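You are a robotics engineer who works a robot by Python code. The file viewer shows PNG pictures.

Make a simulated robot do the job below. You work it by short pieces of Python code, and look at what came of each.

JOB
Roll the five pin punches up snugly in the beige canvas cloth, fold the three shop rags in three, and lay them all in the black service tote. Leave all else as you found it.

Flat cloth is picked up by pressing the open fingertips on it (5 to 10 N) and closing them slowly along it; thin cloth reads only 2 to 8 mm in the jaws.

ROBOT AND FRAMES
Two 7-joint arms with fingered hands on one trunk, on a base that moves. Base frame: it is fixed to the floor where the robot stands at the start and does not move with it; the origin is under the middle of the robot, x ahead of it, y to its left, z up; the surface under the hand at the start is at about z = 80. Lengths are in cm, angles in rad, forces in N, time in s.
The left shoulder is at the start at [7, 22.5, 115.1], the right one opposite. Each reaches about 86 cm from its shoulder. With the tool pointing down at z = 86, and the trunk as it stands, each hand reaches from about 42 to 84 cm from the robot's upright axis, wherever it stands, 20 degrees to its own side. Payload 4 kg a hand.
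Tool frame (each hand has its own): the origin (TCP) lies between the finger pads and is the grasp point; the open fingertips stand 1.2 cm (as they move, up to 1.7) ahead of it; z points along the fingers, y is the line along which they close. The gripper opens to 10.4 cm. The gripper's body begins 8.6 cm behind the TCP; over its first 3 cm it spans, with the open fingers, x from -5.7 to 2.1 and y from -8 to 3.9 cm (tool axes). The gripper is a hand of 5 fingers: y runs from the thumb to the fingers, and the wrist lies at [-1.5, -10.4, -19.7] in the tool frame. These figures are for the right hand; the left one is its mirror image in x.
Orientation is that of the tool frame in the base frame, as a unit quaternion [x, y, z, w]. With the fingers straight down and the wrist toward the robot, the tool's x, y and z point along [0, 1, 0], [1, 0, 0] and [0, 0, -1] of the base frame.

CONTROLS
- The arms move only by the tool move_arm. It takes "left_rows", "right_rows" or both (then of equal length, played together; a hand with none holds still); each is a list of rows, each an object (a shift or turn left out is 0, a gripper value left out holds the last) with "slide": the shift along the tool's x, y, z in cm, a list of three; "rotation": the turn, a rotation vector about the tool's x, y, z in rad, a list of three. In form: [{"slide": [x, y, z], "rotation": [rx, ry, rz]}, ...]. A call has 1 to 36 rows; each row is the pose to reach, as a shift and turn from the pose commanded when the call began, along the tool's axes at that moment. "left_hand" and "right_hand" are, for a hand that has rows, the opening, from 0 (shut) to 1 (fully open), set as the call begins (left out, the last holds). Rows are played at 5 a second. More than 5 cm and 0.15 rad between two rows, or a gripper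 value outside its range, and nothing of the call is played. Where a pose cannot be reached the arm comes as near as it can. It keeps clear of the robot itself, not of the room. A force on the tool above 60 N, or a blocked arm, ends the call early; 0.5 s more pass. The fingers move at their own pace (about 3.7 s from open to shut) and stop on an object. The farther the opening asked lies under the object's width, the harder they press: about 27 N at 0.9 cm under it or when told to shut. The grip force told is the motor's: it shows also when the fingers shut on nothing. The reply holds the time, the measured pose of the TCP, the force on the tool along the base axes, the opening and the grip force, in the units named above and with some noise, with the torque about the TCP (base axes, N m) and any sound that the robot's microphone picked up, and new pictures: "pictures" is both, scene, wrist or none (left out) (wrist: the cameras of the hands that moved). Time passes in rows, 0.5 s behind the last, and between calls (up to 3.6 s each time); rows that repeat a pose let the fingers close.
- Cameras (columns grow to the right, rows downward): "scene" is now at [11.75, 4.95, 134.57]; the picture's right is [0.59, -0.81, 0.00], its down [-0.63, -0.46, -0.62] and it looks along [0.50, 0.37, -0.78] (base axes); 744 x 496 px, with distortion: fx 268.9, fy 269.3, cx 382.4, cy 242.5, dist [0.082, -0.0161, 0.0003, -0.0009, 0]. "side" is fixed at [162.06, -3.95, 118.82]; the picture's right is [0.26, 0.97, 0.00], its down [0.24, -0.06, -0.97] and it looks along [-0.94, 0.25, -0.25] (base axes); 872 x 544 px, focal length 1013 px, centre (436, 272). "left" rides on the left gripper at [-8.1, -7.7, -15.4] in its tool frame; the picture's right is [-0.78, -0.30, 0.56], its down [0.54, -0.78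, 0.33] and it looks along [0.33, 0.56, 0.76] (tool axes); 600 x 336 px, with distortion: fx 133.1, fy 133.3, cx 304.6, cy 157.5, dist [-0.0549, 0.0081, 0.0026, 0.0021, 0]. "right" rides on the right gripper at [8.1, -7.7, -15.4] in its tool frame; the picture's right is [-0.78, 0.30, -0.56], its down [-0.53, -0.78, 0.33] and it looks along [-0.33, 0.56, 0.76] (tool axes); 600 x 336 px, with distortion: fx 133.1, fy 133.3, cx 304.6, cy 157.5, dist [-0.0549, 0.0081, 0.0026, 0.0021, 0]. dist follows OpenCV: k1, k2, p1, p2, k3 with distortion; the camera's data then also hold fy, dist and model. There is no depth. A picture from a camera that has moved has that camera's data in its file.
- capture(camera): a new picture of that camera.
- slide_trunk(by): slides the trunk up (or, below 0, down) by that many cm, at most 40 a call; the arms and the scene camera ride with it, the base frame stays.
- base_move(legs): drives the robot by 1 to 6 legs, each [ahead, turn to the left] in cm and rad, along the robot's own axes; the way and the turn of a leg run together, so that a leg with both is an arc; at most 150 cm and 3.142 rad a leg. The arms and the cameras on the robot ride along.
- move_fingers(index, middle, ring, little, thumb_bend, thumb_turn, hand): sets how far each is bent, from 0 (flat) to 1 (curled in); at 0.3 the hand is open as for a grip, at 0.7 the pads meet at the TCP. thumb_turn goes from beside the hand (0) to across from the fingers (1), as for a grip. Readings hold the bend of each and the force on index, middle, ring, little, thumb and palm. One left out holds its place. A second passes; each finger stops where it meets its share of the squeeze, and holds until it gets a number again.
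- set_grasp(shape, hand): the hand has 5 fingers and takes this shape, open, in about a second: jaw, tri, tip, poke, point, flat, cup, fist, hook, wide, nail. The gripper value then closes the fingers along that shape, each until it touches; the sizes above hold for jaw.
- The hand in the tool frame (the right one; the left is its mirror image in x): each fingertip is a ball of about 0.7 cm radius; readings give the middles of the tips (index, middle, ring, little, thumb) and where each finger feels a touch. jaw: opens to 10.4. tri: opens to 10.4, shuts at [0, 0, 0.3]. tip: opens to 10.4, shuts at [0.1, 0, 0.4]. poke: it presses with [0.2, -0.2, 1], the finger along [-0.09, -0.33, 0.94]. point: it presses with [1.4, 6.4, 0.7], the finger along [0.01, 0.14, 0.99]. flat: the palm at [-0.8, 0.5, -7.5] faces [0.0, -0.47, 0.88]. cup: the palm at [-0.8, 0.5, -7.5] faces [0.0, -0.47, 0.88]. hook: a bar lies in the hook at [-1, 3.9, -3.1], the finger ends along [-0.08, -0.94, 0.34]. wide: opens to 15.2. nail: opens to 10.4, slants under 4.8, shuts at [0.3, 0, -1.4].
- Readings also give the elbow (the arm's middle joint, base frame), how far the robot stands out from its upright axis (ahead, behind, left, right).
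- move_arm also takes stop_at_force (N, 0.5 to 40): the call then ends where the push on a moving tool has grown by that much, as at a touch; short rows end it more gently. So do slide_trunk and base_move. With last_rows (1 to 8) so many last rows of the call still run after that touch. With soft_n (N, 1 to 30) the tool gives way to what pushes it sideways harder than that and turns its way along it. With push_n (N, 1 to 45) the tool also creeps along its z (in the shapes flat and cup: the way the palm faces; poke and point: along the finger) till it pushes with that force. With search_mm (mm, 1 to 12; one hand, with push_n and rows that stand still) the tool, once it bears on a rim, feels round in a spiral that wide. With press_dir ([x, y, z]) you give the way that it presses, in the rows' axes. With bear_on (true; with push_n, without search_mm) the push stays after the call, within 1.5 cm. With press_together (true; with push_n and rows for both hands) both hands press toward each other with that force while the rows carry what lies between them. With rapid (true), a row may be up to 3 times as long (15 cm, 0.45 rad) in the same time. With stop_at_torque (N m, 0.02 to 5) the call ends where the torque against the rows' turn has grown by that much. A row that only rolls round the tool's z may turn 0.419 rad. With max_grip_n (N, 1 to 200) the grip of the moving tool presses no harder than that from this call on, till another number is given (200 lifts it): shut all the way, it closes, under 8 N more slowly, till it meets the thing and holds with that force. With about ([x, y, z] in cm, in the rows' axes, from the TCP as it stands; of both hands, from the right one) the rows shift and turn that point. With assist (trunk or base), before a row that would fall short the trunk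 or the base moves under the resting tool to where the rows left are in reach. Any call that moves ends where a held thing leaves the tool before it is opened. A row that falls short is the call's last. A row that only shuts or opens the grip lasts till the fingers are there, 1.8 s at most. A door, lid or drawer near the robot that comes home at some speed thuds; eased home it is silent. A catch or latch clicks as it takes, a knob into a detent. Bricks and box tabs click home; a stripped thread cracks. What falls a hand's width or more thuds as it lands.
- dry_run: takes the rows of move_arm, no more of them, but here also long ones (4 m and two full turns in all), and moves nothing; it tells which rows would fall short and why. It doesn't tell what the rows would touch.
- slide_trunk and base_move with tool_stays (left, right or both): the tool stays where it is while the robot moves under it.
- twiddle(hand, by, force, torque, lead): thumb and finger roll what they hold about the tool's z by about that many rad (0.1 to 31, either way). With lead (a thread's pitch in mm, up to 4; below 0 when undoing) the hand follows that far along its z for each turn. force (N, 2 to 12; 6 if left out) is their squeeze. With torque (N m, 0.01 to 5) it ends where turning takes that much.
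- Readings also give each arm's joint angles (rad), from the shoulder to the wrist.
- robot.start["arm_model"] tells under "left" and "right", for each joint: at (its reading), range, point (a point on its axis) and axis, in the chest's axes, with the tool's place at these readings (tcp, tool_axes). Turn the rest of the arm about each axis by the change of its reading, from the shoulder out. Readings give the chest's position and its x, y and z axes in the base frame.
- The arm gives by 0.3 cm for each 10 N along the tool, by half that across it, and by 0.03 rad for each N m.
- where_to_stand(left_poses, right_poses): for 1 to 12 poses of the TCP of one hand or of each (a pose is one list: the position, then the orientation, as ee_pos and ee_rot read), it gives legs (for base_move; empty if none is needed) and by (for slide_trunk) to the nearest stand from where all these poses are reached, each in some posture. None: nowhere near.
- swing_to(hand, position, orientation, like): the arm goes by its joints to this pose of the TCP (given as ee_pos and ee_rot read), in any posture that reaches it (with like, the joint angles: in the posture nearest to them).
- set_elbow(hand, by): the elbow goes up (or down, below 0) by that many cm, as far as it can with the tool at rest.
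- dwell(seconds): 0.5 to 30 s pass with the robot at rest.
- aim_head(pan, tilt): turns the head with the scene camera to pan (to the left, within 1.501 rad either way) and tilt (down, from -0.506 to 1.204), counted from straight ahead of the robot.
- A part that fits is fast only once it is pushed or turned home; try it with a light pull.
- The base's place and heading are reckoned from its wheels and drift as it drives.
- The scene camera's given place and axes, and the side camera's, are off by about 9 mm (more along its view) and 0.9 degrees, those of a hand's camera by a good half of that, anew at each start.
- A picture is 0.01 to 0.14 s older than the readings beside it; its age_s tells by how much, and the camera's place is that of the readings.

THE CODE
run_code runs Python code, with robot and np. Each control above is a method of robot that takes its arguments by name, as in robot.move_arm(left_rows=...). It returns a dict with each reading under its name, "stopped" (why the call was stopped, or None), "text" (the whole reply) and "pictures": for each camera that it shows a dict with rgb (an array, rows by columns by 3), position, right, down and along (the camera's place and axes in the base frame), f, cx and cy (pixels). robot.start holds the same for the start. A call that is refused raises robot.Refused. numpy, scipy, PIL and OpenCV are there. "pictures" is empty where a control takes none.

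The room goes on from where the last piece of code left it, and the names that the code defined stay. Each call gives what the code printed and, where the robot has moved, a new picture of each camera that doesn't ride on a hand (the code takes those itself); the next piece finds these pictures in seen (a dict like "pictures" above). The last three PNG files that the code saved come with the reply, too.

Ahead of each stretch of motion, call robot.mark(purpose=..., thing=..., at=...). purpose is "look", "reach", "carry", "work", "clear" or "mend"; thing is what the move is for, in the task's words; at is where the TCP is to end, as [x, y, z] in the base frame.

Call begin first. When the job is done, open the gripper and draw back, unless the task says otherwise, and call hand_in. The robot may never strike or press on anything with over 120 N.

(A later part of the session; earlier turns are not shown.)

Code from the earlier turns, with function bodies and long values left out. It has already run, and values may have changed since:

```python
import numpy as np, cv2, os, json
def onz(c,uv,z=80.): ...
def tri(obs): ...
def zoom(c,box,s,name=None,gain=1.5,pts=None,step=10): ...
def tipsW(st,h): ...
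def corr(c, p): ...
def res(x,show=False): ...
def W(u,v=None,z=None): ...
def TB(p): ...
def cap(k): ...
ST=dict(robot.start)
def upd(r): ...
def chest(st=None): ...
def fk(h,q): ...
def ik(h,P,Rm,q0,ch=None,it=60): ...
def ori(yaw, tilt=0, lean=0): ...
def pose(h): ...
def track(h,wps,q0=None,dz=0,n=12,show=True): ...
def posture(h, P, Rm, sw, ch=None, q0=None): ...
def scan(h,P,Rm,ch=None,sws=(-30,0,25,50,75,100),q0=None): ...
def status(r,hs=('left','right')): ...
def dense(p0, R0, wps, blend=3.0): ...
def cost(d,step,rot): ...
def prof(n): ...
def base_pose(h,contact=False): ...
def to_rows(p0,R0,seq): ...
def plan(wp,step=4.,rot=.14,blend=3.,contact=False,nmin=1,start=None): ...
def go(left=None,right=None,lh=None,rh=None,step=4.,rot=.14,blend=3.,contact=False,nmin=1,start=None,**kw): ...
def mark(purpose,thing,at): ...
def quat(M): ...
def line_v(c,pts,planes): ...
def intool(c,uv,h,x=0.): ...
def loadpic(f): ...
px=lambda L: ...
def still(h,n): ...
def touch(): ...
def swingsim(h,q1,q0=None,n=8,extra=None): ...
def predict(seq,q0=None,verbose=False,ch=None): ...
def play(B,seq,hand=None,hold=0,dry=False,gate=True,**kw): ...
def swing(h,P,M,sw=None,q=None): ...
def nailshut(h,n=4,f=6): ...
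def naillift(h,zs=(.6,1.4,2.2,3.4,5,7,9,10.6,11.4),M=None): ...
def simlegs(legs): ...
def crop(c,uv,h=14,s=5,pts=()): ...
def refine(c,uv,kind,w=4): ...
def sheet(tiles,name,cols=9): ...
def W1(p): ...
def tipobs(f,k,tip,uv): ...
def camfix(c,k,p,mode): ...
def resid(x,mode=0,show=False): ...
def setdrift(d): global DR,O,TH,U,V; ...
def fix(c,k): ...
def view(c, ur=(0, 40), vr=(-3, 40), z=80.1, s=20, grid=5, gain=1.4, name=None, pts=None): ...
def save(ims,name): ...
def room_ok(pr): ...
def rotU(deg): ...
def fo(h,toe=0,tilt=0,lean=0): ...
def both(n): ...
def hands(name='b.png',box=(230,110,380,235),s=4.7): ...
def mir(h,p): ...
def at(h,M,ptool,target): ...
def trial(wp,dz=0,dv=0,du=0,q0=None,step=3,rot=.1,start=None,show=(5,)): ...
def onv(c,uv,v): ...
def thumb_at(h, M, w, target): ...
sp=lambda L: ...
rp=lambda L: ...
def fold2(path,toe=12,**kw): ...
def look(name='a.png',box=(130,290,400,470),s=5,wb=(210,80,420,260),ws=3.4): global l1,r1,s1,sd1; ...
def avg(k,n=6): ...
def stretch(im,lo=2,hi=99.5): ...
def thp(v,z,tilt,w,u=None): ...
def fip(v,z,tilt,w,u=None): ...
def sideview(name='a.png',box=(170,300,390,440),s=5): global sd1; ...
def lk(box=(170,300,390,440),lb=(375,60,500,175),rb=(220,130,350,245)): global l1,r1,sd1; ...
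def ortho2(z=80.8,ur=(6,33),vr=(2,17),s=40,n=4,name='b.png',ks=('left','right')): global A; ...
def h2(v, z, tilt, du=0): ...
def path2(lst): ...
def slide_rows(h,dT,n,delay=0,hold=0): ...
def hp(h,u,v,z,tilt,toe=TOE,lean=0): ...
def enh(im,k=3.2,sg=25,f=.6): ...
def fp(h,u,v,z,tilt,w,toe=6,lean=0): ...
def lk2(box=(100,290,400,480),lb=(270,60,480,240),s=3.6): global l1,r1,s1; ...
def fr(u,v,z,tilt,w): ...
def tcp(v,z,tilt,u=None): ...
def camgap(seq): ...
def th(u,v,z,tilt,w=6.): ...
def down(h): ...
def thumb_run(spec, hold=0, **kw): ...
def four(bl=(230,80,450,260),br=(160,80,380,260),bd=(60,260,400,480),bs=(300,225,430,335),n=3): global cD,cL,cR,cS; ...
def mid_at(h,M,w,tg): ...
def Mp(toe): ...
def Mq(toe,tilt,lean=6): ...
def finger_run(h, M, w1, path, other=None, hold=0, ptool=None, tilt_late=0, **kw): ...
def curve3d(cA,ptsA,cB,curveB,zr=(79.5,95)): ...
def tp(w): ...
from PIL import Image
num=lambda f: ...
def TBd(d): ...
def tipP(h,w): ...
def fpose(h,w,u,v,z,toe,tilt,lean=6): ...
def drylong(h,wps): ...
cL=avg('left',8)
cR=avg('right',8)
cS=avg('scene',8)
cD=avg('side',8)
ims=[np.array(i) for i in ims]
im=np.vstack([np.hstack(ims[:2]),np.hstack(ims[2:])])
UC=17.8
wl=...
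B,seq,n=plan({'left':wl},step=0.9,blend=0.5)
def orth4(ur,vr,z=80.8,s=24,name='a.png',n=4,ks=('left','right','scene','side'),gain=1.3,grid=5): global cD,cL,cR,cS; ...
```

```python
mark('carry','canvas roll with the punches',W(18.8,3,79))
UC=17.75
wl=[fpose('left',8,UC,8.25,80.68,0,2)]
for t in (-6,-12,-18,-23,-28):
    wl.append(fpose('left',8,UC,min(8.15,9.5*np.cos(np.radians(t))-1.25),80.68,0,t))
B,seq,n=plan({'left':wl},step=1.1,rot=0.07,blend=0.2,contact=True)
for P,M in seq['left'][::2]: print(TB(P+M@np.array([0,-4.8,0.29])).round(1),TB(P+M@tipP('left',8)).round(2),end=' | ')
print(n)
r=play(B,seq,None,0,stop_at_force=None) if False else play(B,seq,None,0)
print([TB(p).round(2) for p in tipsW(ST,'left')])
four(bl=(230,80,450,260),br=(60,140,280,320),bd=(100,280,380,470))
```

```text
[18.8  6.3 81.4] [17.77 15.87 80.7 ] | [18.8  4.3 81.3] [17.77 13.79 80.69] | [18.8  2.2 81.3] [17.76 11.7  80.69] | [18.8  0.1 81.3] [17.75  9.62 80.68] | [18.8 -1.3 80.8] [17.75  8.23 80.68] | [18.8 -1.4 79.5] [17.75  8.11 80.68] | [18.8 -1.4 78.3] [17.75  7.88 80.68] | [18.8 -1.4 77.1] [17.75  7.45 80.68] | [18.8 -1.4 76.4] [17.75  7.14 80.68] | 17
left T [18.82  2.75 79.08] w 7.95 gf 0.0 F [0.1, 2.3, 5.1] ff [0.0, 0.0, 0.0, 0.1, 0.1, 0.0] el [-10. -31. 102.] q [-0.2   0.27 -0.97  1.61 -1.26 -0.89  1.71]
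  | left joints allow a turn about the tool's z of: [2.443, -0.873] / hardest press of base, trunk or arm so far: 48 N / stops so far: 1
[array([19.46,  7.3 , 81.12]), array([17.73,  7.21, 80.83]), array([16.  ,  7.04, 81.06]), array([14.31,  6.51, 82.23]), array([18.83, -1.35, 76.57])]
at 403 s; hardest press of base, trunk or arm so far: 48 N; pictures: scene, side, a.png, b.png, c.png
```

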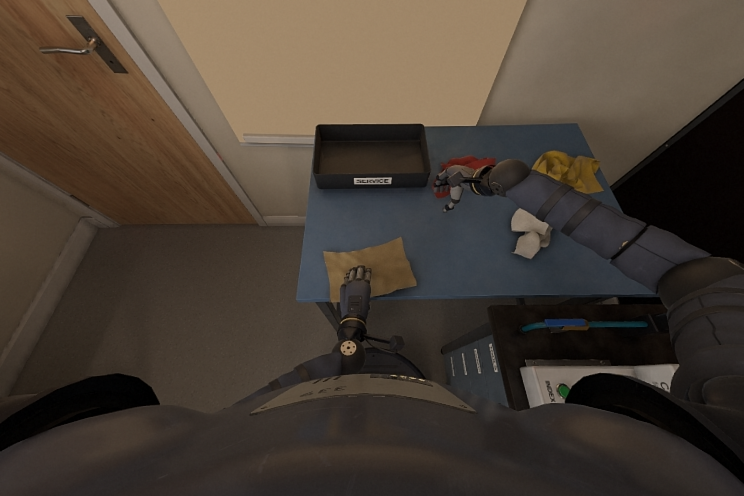

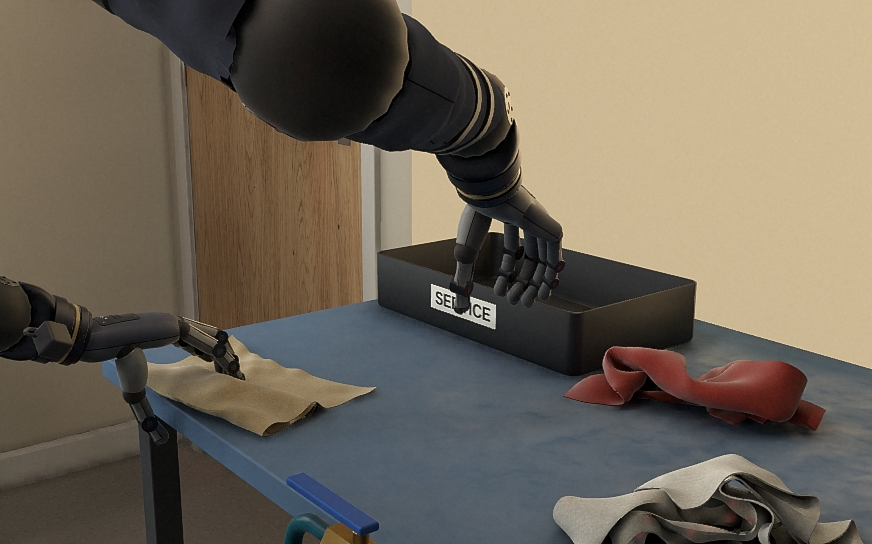

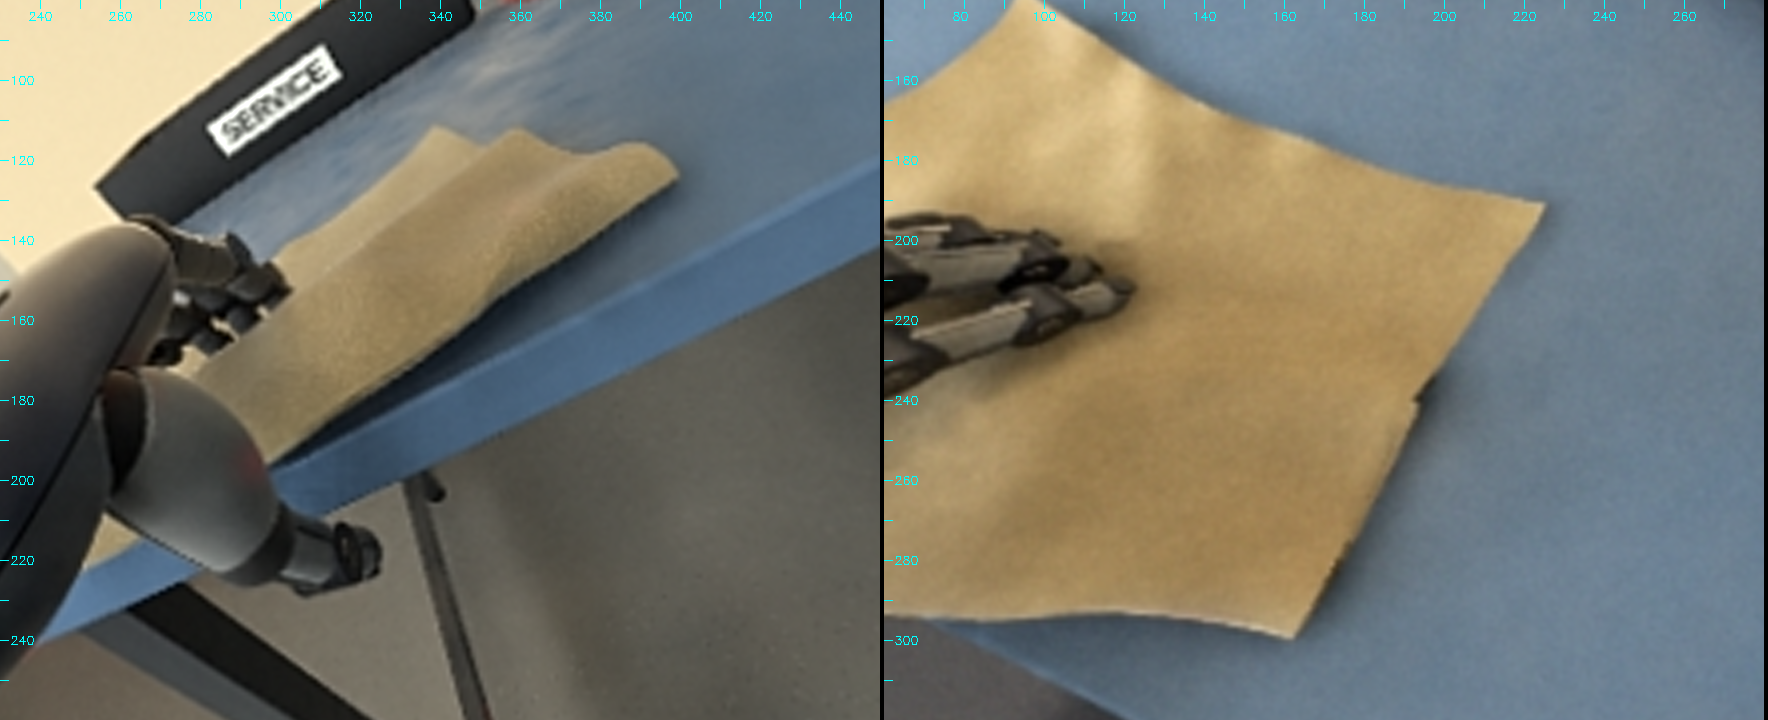

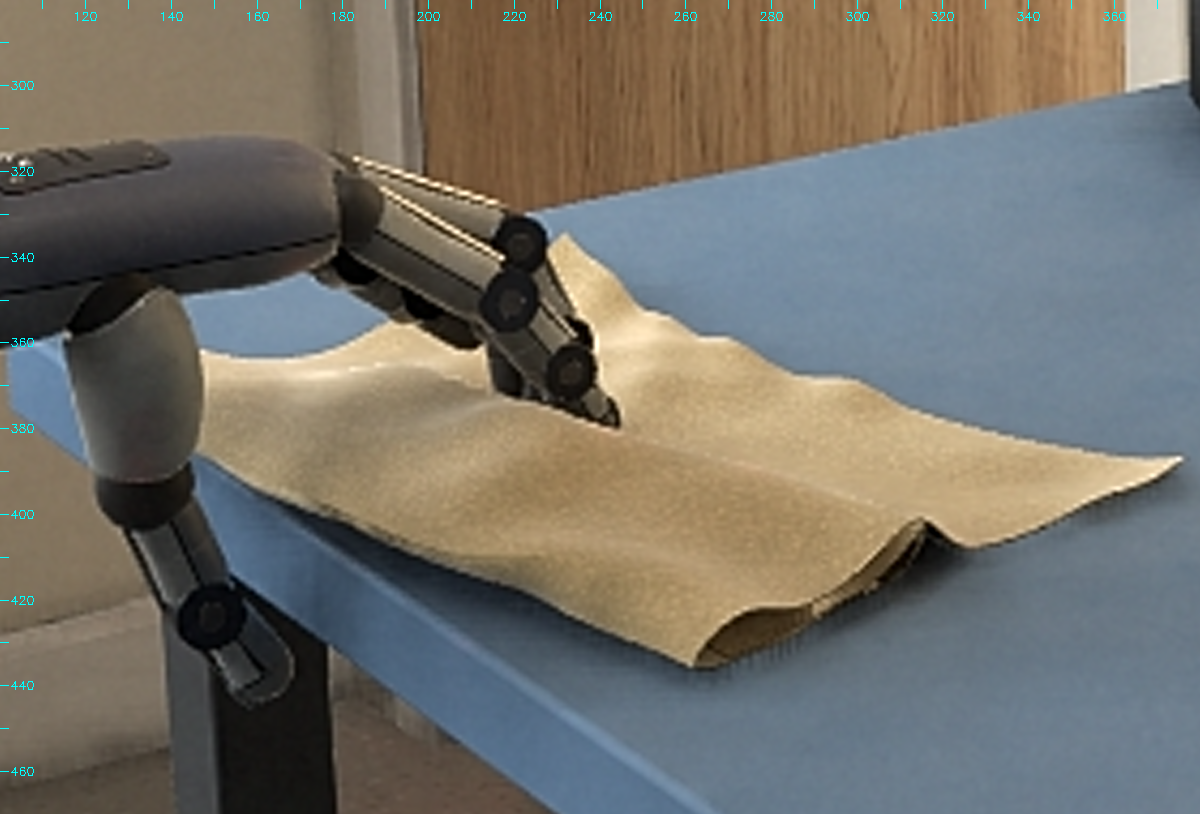

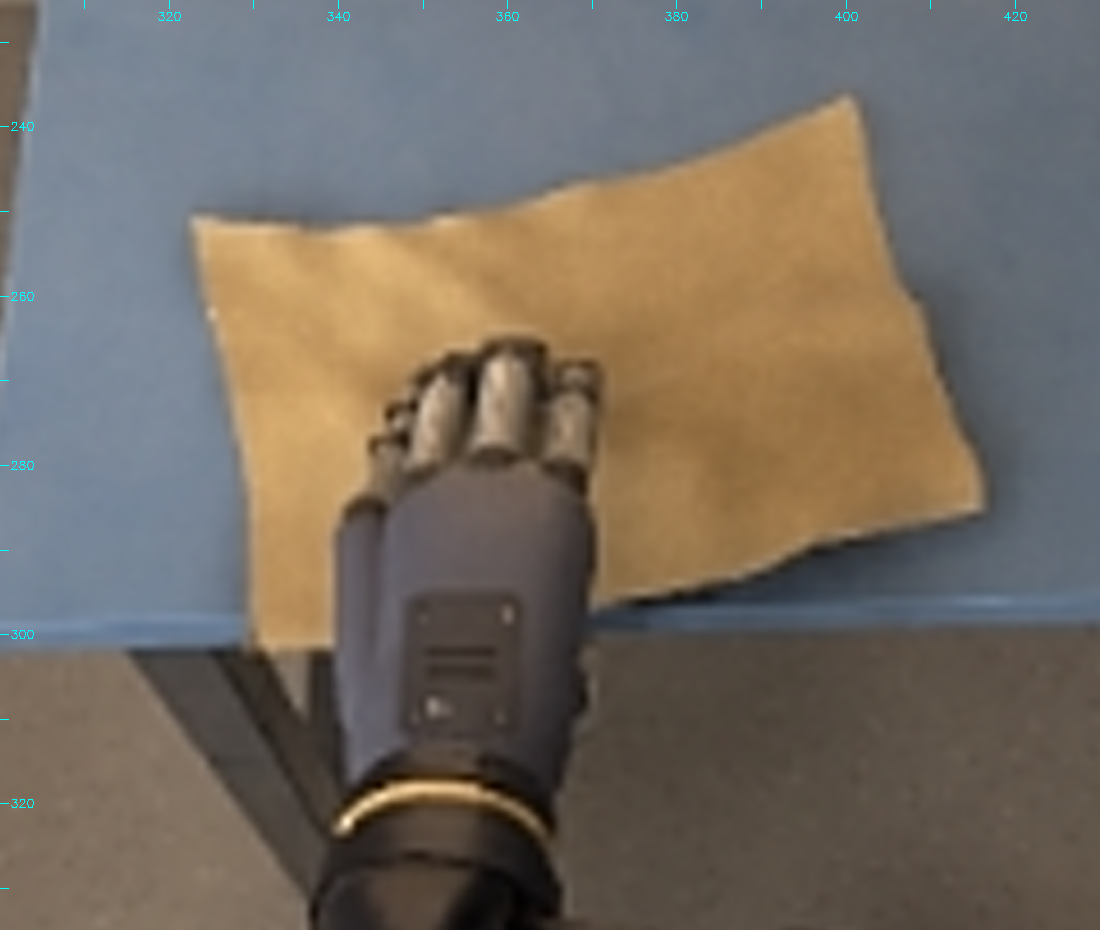

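```python
orth4((2,36),(-6,22),z=80.6,s=23)
for p in ((262,435),(290,423),(316,402),(376,387),(222,415),(200,408),(180,401)): print(p,TB(onz(cD,p,80.2)).round(1))
```

```text
(262, 435) [[32.3  3.3 80.2]]
(290, 423) [[31.4  6.8 80.2]]
(316, 402) [[28.2 11.6 80.2]]
(376, 387) [[28.5 18.9 80.2]]
(222, 415) [[25.5  2.5 80.2]]
(200, 408) [[22.5  1.6 80.2]]
(180, 401) [[19.5  0.8 80.2]]
at 403 s; hardest press of base, trunk or arm so far: 48 N; pictures: a.png
```

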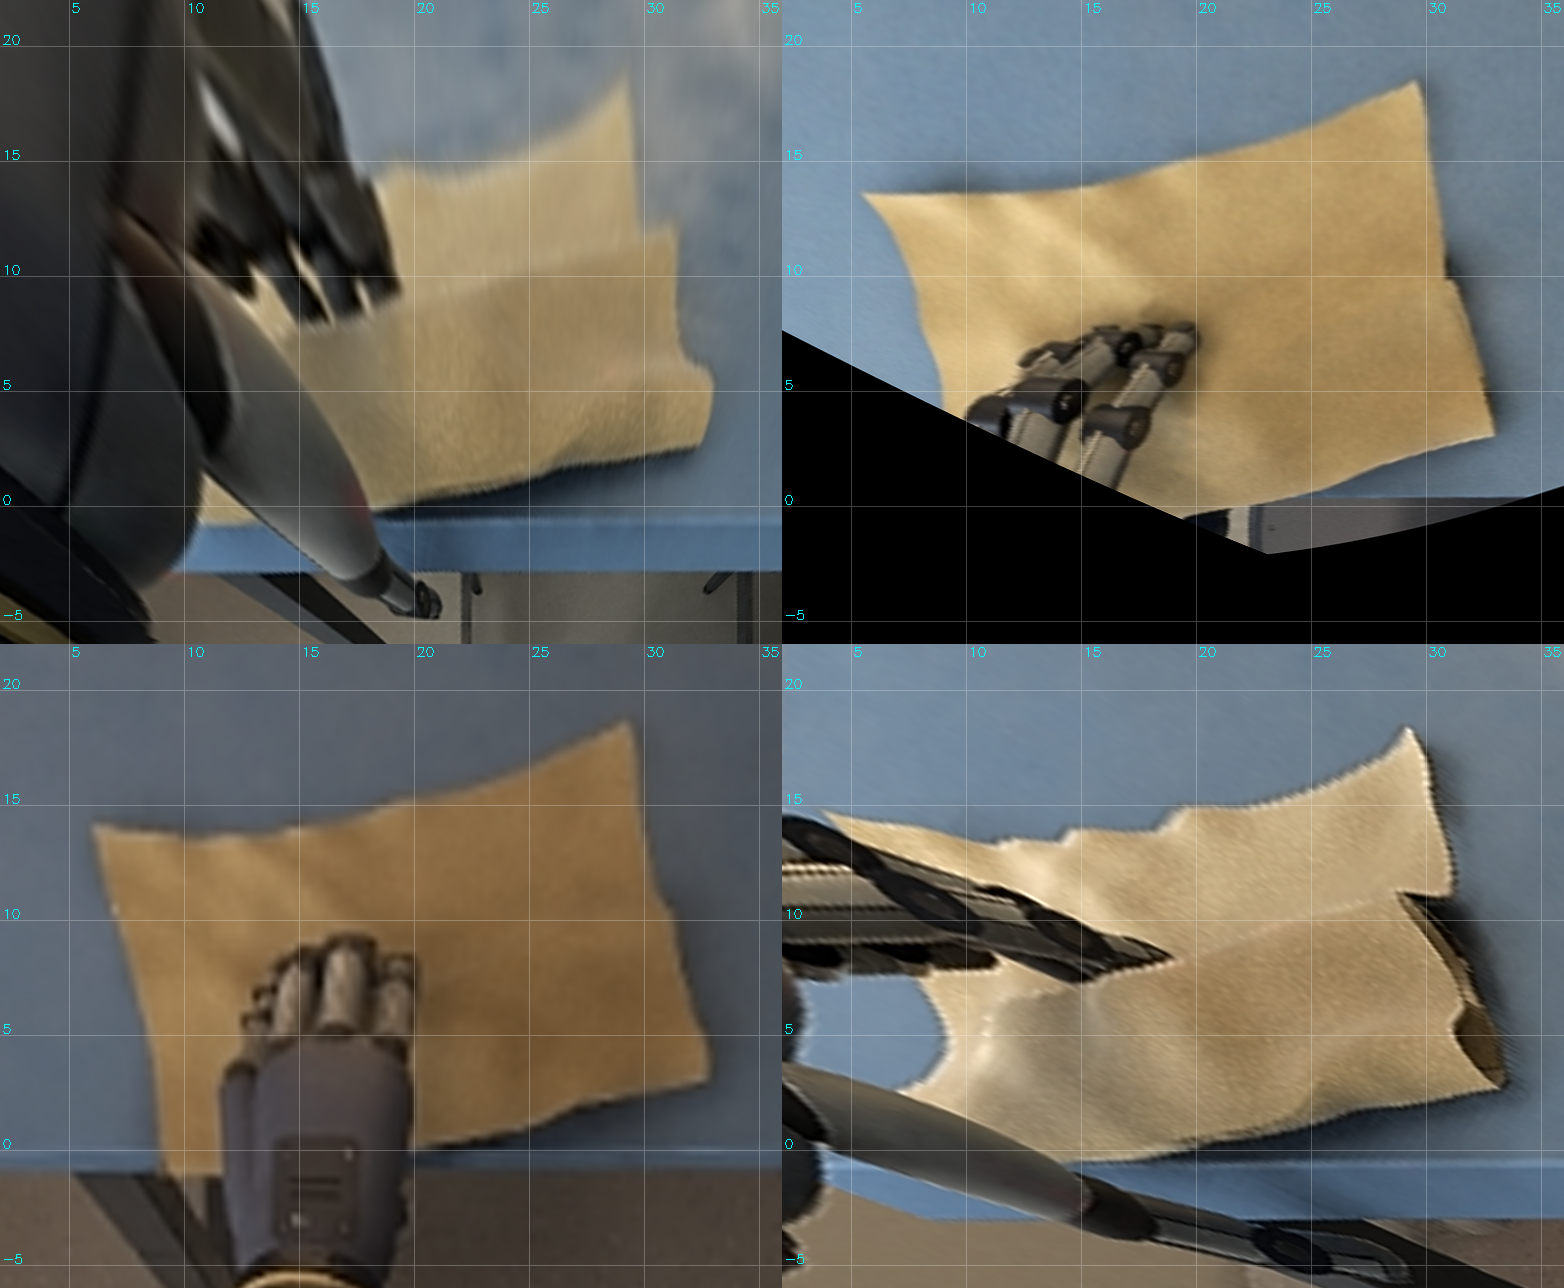

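```python
def scoop(h,w0,w1,a0,a1,u,vt0,vt1,zf=80.7,extra=0,hold=0,**kw):
    # a=(toe,tilt,lean); thumb centre kept at v=vt, middle tip at z=zf
    n=int(np.ceil(abs(w0-w1)/0.56))+extra
    seq=[]
    for k in range(1,n+1):
        w=max(w1,w0-0.56*k); f=min(1,(w0-w)/(w0-w1)) if not extra else k/n
        a=np.array(a0)*(1-f)+np.array(a1)*f; vt=vt0*(1-f)+vt1*f
        M=fo(h,*a); d=TBd(M@(tipP(h,w)-np.array([0,-0.78-w/2,0.29])))
        P,_=fpose(h,w,u,vt+d[1],zf,*a); seq.append((P,M))
        print(round(w,2),a.round(1),'f',round(vt+d[1],2),'th',TB(P+M@np.array([0,-0.78-w/2,0.29])).round(2))
    B={h:base_pose(h,True)}
    return play(B,{h:seq},{h:w1/10.4},hold,**kw)
mark('reach','canvas roll with the punches',W(18.5,2,79))
r=scoop('left',8,5.8,(0,-28,6),(5,-31,0),17.75,-1.35,-1.0,zf=80.68)
print([TB(p).round(2) for p in tipsW(ST,'left')])
four(bl=(230,80,450,260),br=(60,140,280,320),bd=(100,280,380,470))
```

```text
7.44 [  1.3 -28.8   4.5] f 6.72 th [18.64 -1.26 76.52]
6.88 [  2.5 -29.5   2.9] f 6.26 th [18.47 -1.17 76.66]
6.32 [  3.8 -30.3   1.4] f 5.81 th [18.32 -1.08 76.81]
5.8 [  5 -31   0] f 5.4 th [18.21 -1.   76.96]
left T [18.53  1.9  79.08] w 6.12 gf 5.2 F [0.1, -2.4, 3.8] ff [0.0, 0.0, 0.0, 0.1, 3.8, 0.0] el [ -9. -31. 102.] q [-0.21  0.25 -1.    1.58 -1.35 -0.95  1.63]
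  | left joints allow a turn about the tool's z of: [4.014, -0.873] / hardest press of base, trunk or arm so far: 48 N / stops so far: 1
[array([19.52,  5.75, 80.92]), array([17.73,  5.38, 80.75]), array([16.08,  5.34, 81.17]), array([14.61,  4.96, 82.33]), array([18.2 , -0.77, 77.11])]
at 404 s; hardest press of base, trunk or arm so far: 48 N; pictures: scene, side, a.png, b.png, c.png
```

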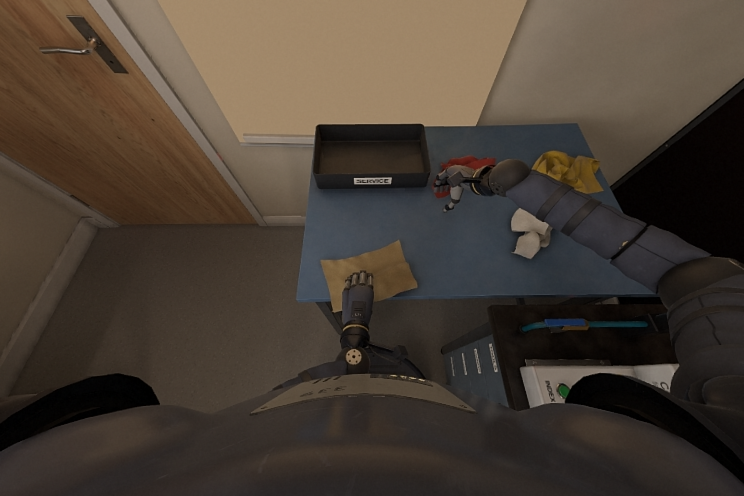

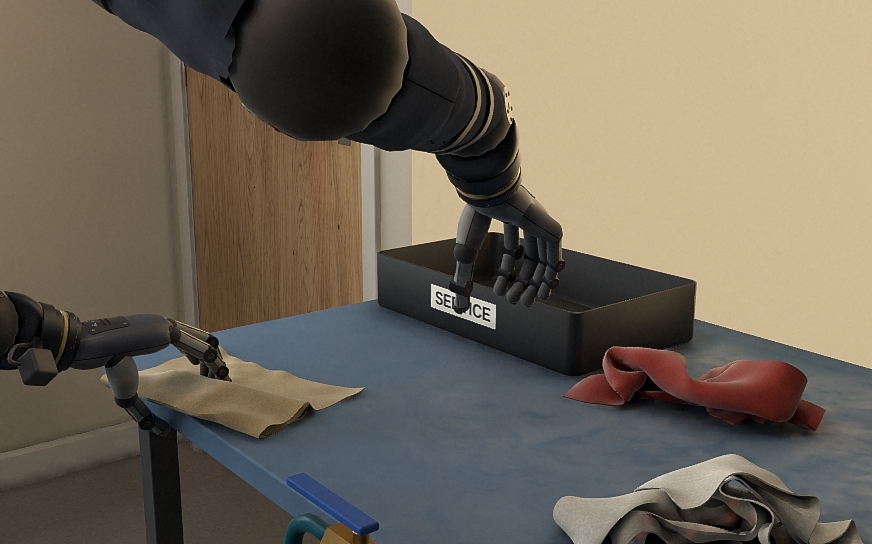

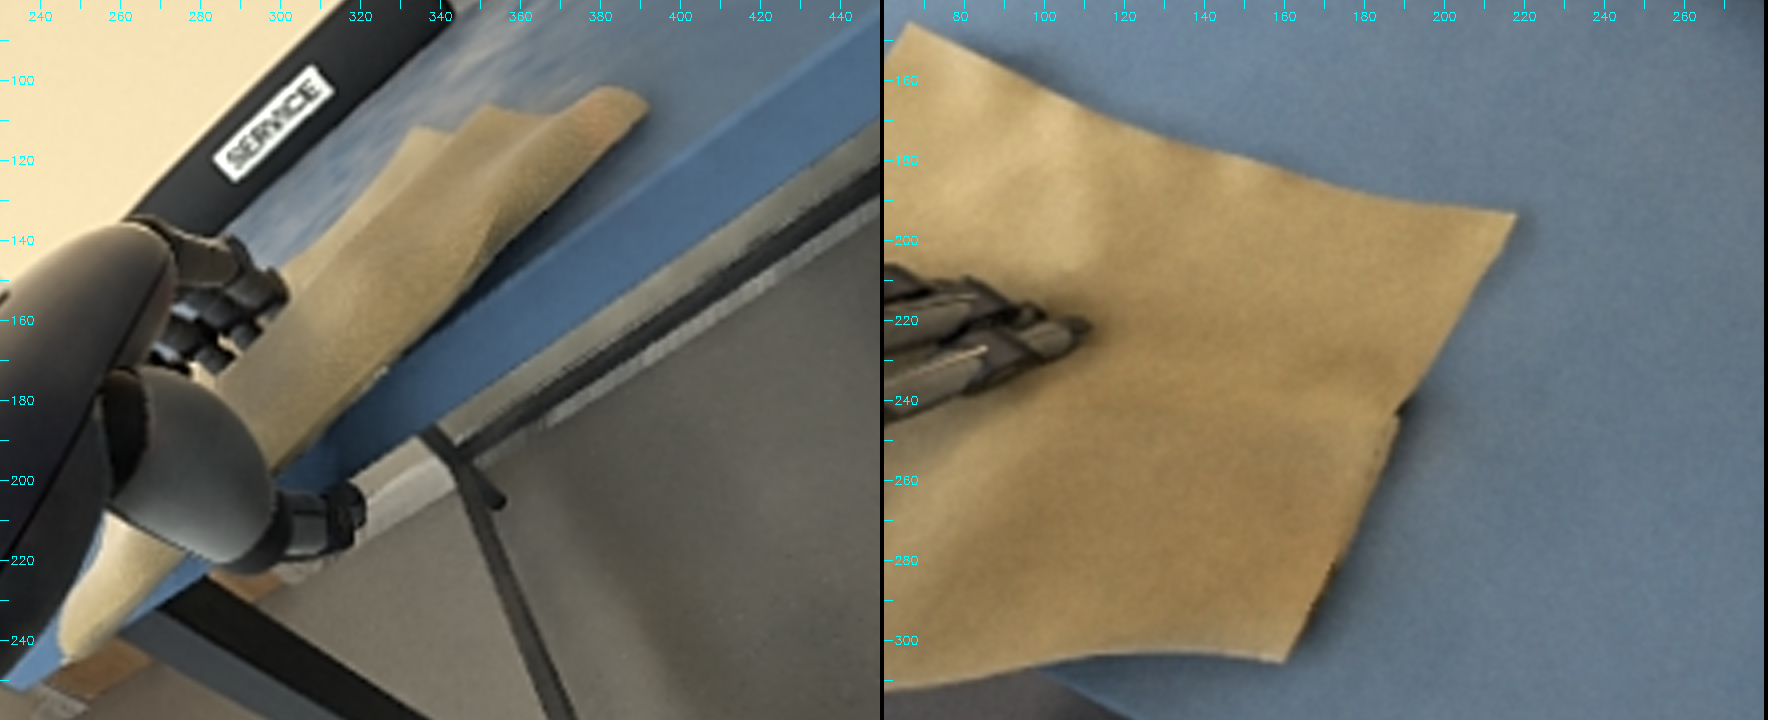

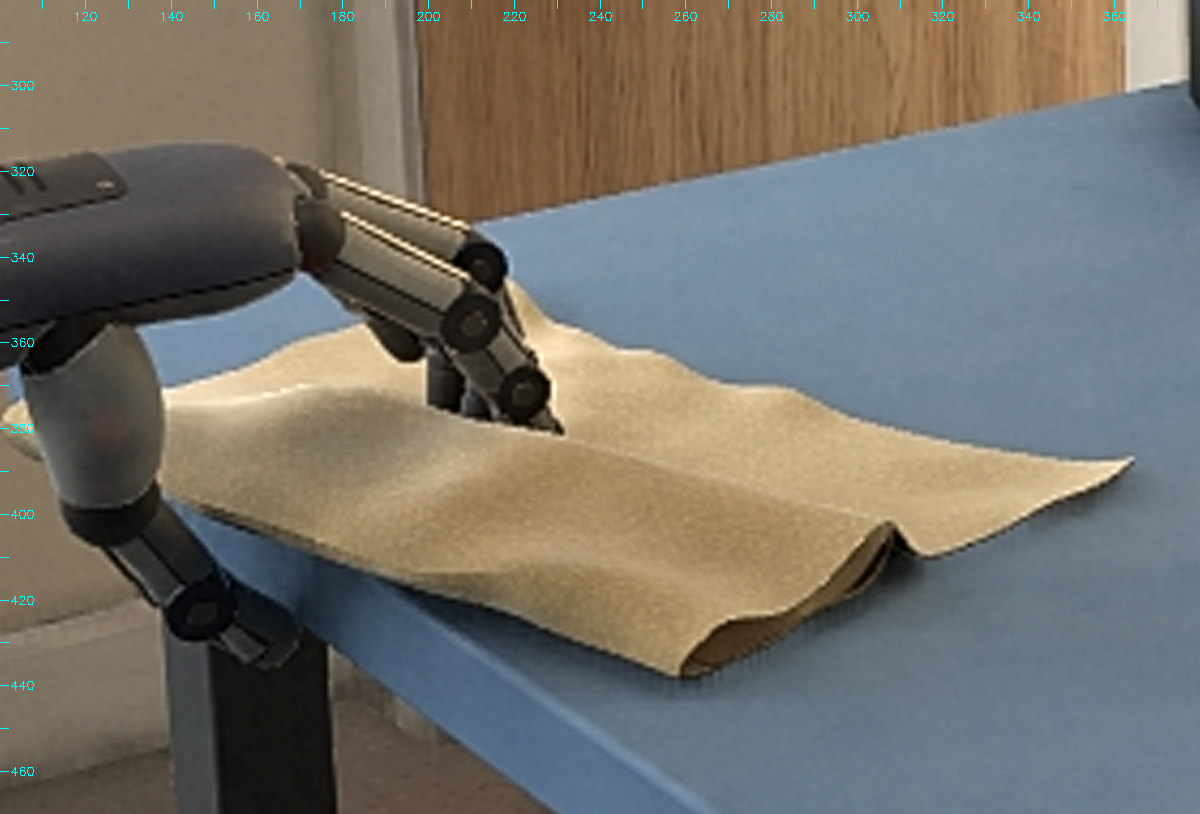

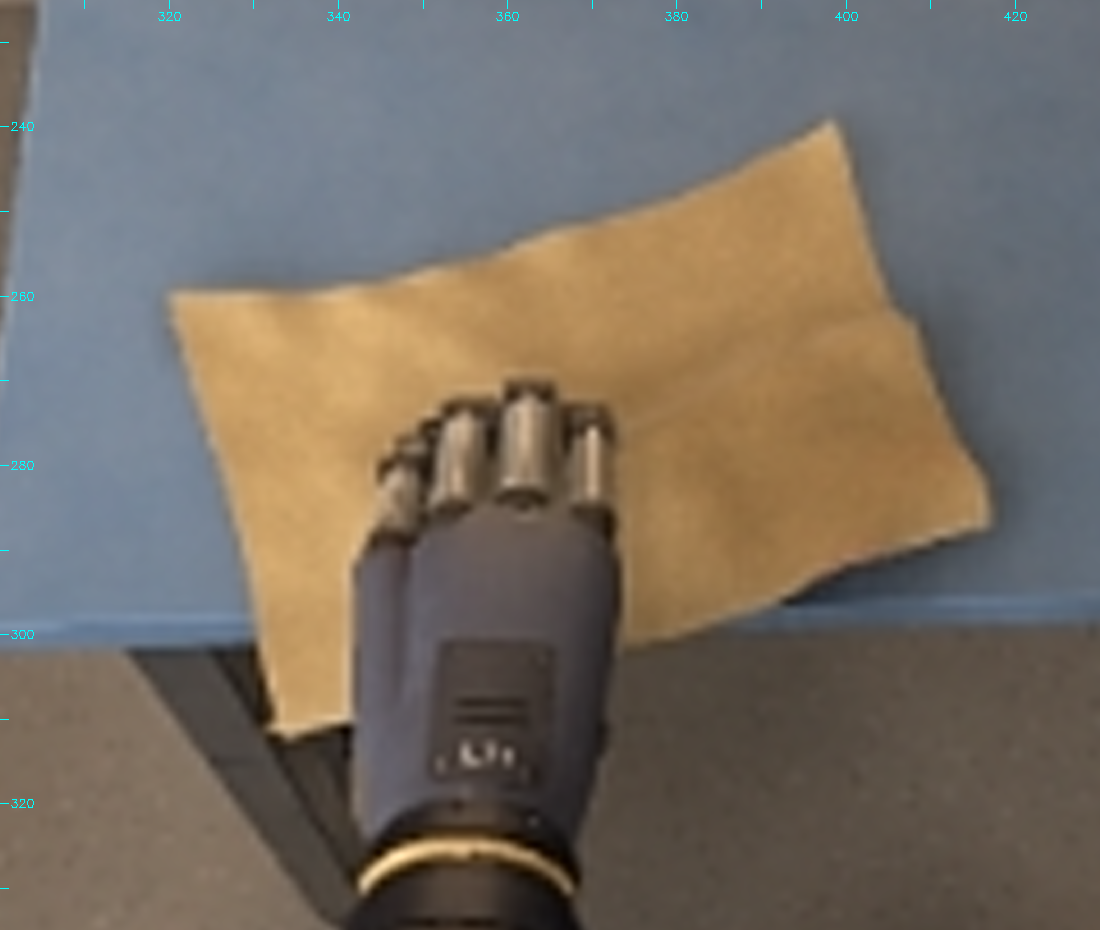

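```python
orth4((2,36),(-6,22),z=80.6,s=23)
print(ST['left_fingertips'],ST['left_bend'],ST['left_finger forces'],ST.get('left_touch'))
for p in ((259,437),(284,425),(307,402),(363,387),(222,422),(197,417),(170,407),(140,397)): print(p,TB(onz(cD,p,80.2)).round(1))
zoom(cL,(230,120,340,255),8,name='b.png')
```

```text
[[-0.61, 4.32, 0.39], [1.14, 3.76, 0.35], [2.8, 3.79, -0.03], [4.29, 3.93, -1.21], [0.04, -3.32, 0.32]] [0.42, 0.46, 0.47, 0.47, 0.49, 1.0] [0.0, 0.0, 0.0, 0.1, 3.8, 0.0] [None, None, None, None, [0.03, -2.77, 0.65]]
(259, 437) [[32.5  2.8 80.2]]
(284, 425) [[31.4  6.1 80.2]]
(307, 402) [[27.7 10.9 80.2]]
(363, 387) [[27.6 17.8 80.2]]
(222, 422) [[27.1  1.7 80.2]]
(197, 417) [[24.5  0.3 80.2]]
(170, 407) [[20.4 -0.7 80.2]]
(140, 397) [[16.  -2.  80.2]]
at 404 s; hardest press of base, trunk or arm so far: 48 N; pictures: a.png, b.png
```

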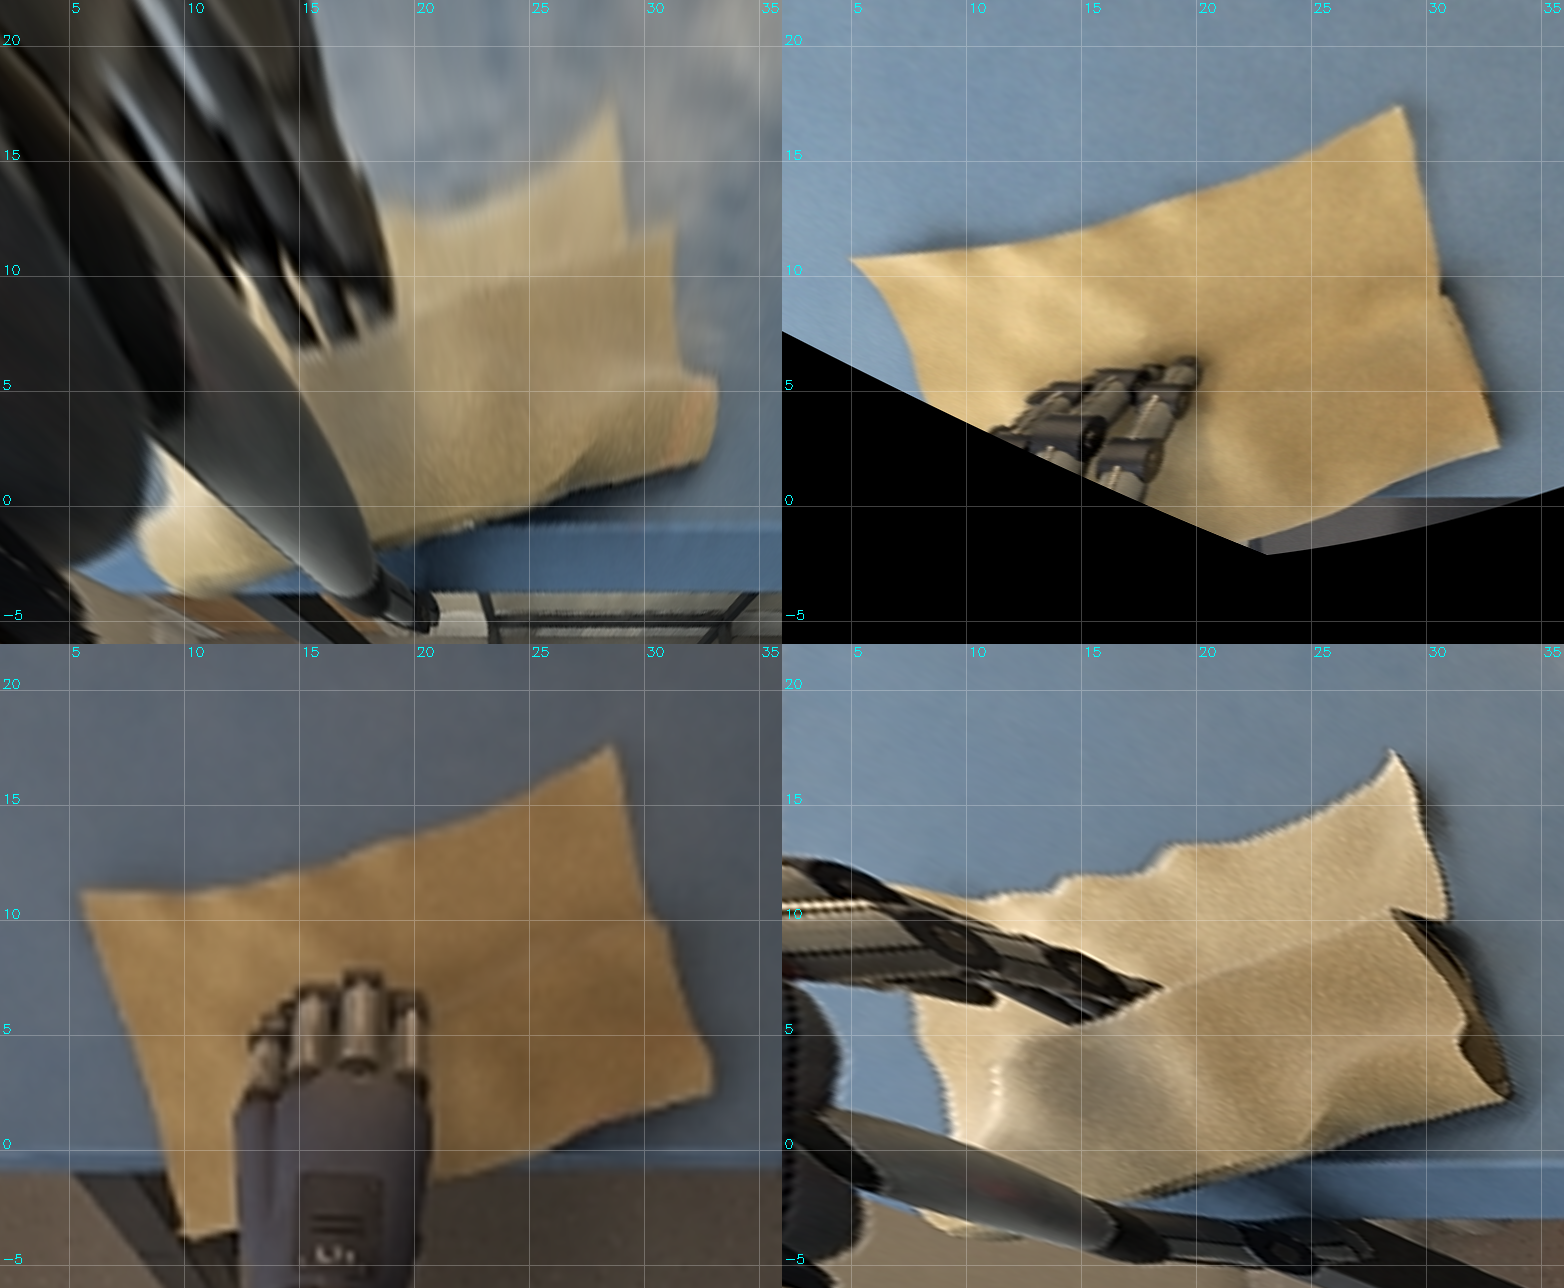

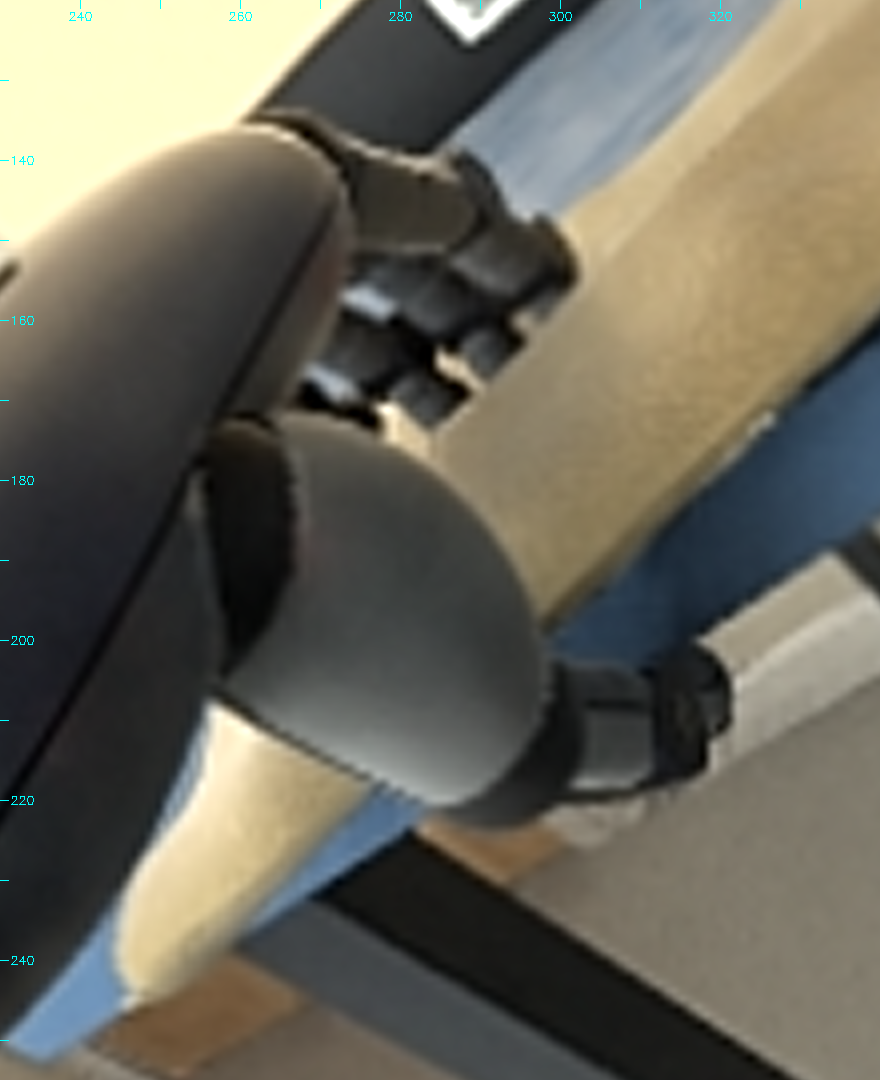

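```python
r=scoop('left',5.8,5.0,(5,-31,0),(3,-21,0),17.75,-1.0,-1.3,zf=80.7,extra=3)
print([TB(p).round(2) for p in tipsW(ST,'left')]); print(ST['left_fingertips'],ST.get('left_touch'))
four(bl=(230,100,420,260),br=(60,140,280,320),bd=(80,280,380,470))
```

```text
5.24 [  4.6 -29.    0. ] f 4.97 th [18.3  -1.06 77.48]
5.0 [  4.2 -27.    0. ] f 4.8 th [18.37 -1.12 77.8 ]
5.0 [  3.8 -25.    0. ] f 4.84 th [18.41 -1.18 78.02]
5.0 [  3.4 -23.    0. ] f 4.86 th [18.46 -1.24 78.23]
5.0 [  3. -21.   0.] f 4.88 th [18.51 -1.3  78.45]
left T [18.72  1.6  80.  ] w 4.93 gf 3.3 F [0.1, -1.8, 0.7] ff [0.0, 0.0, 0.1, 0.0, 1.8, 0.0] el [ -9. -31. 102.] q [-0.22  0.24 -0.94  1.72 -1.05 -0.96  1.36]
  | left joints allow a turn about the tool's z of: [2.269, -0.873] / hardest press of base, trunk or arm so far: 48 N / stops so far: 1
[array([19.41,  5.14, 80.87]), array([17.79,  4.83, 80.79]), array([16.25,  4.55, 81.15]), array([14.61,  4.4 , 82.4 ]), array([18.56, -0.84, 78.86])]
[[-0.48, 3.65, 0.45], [1.12, 3.24, 0.41], [2.65, 3.02, -0.03], [4.3, 3.23, -1.26], [0.0, -2.69, 0.19]] [None, None, None, None, [0.0, -2.07, 0.45]]
at 406 s; hardest press of base, trunk or arm so far: 48 N; pictures: scene, side, a.png, b.png, c.png
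```

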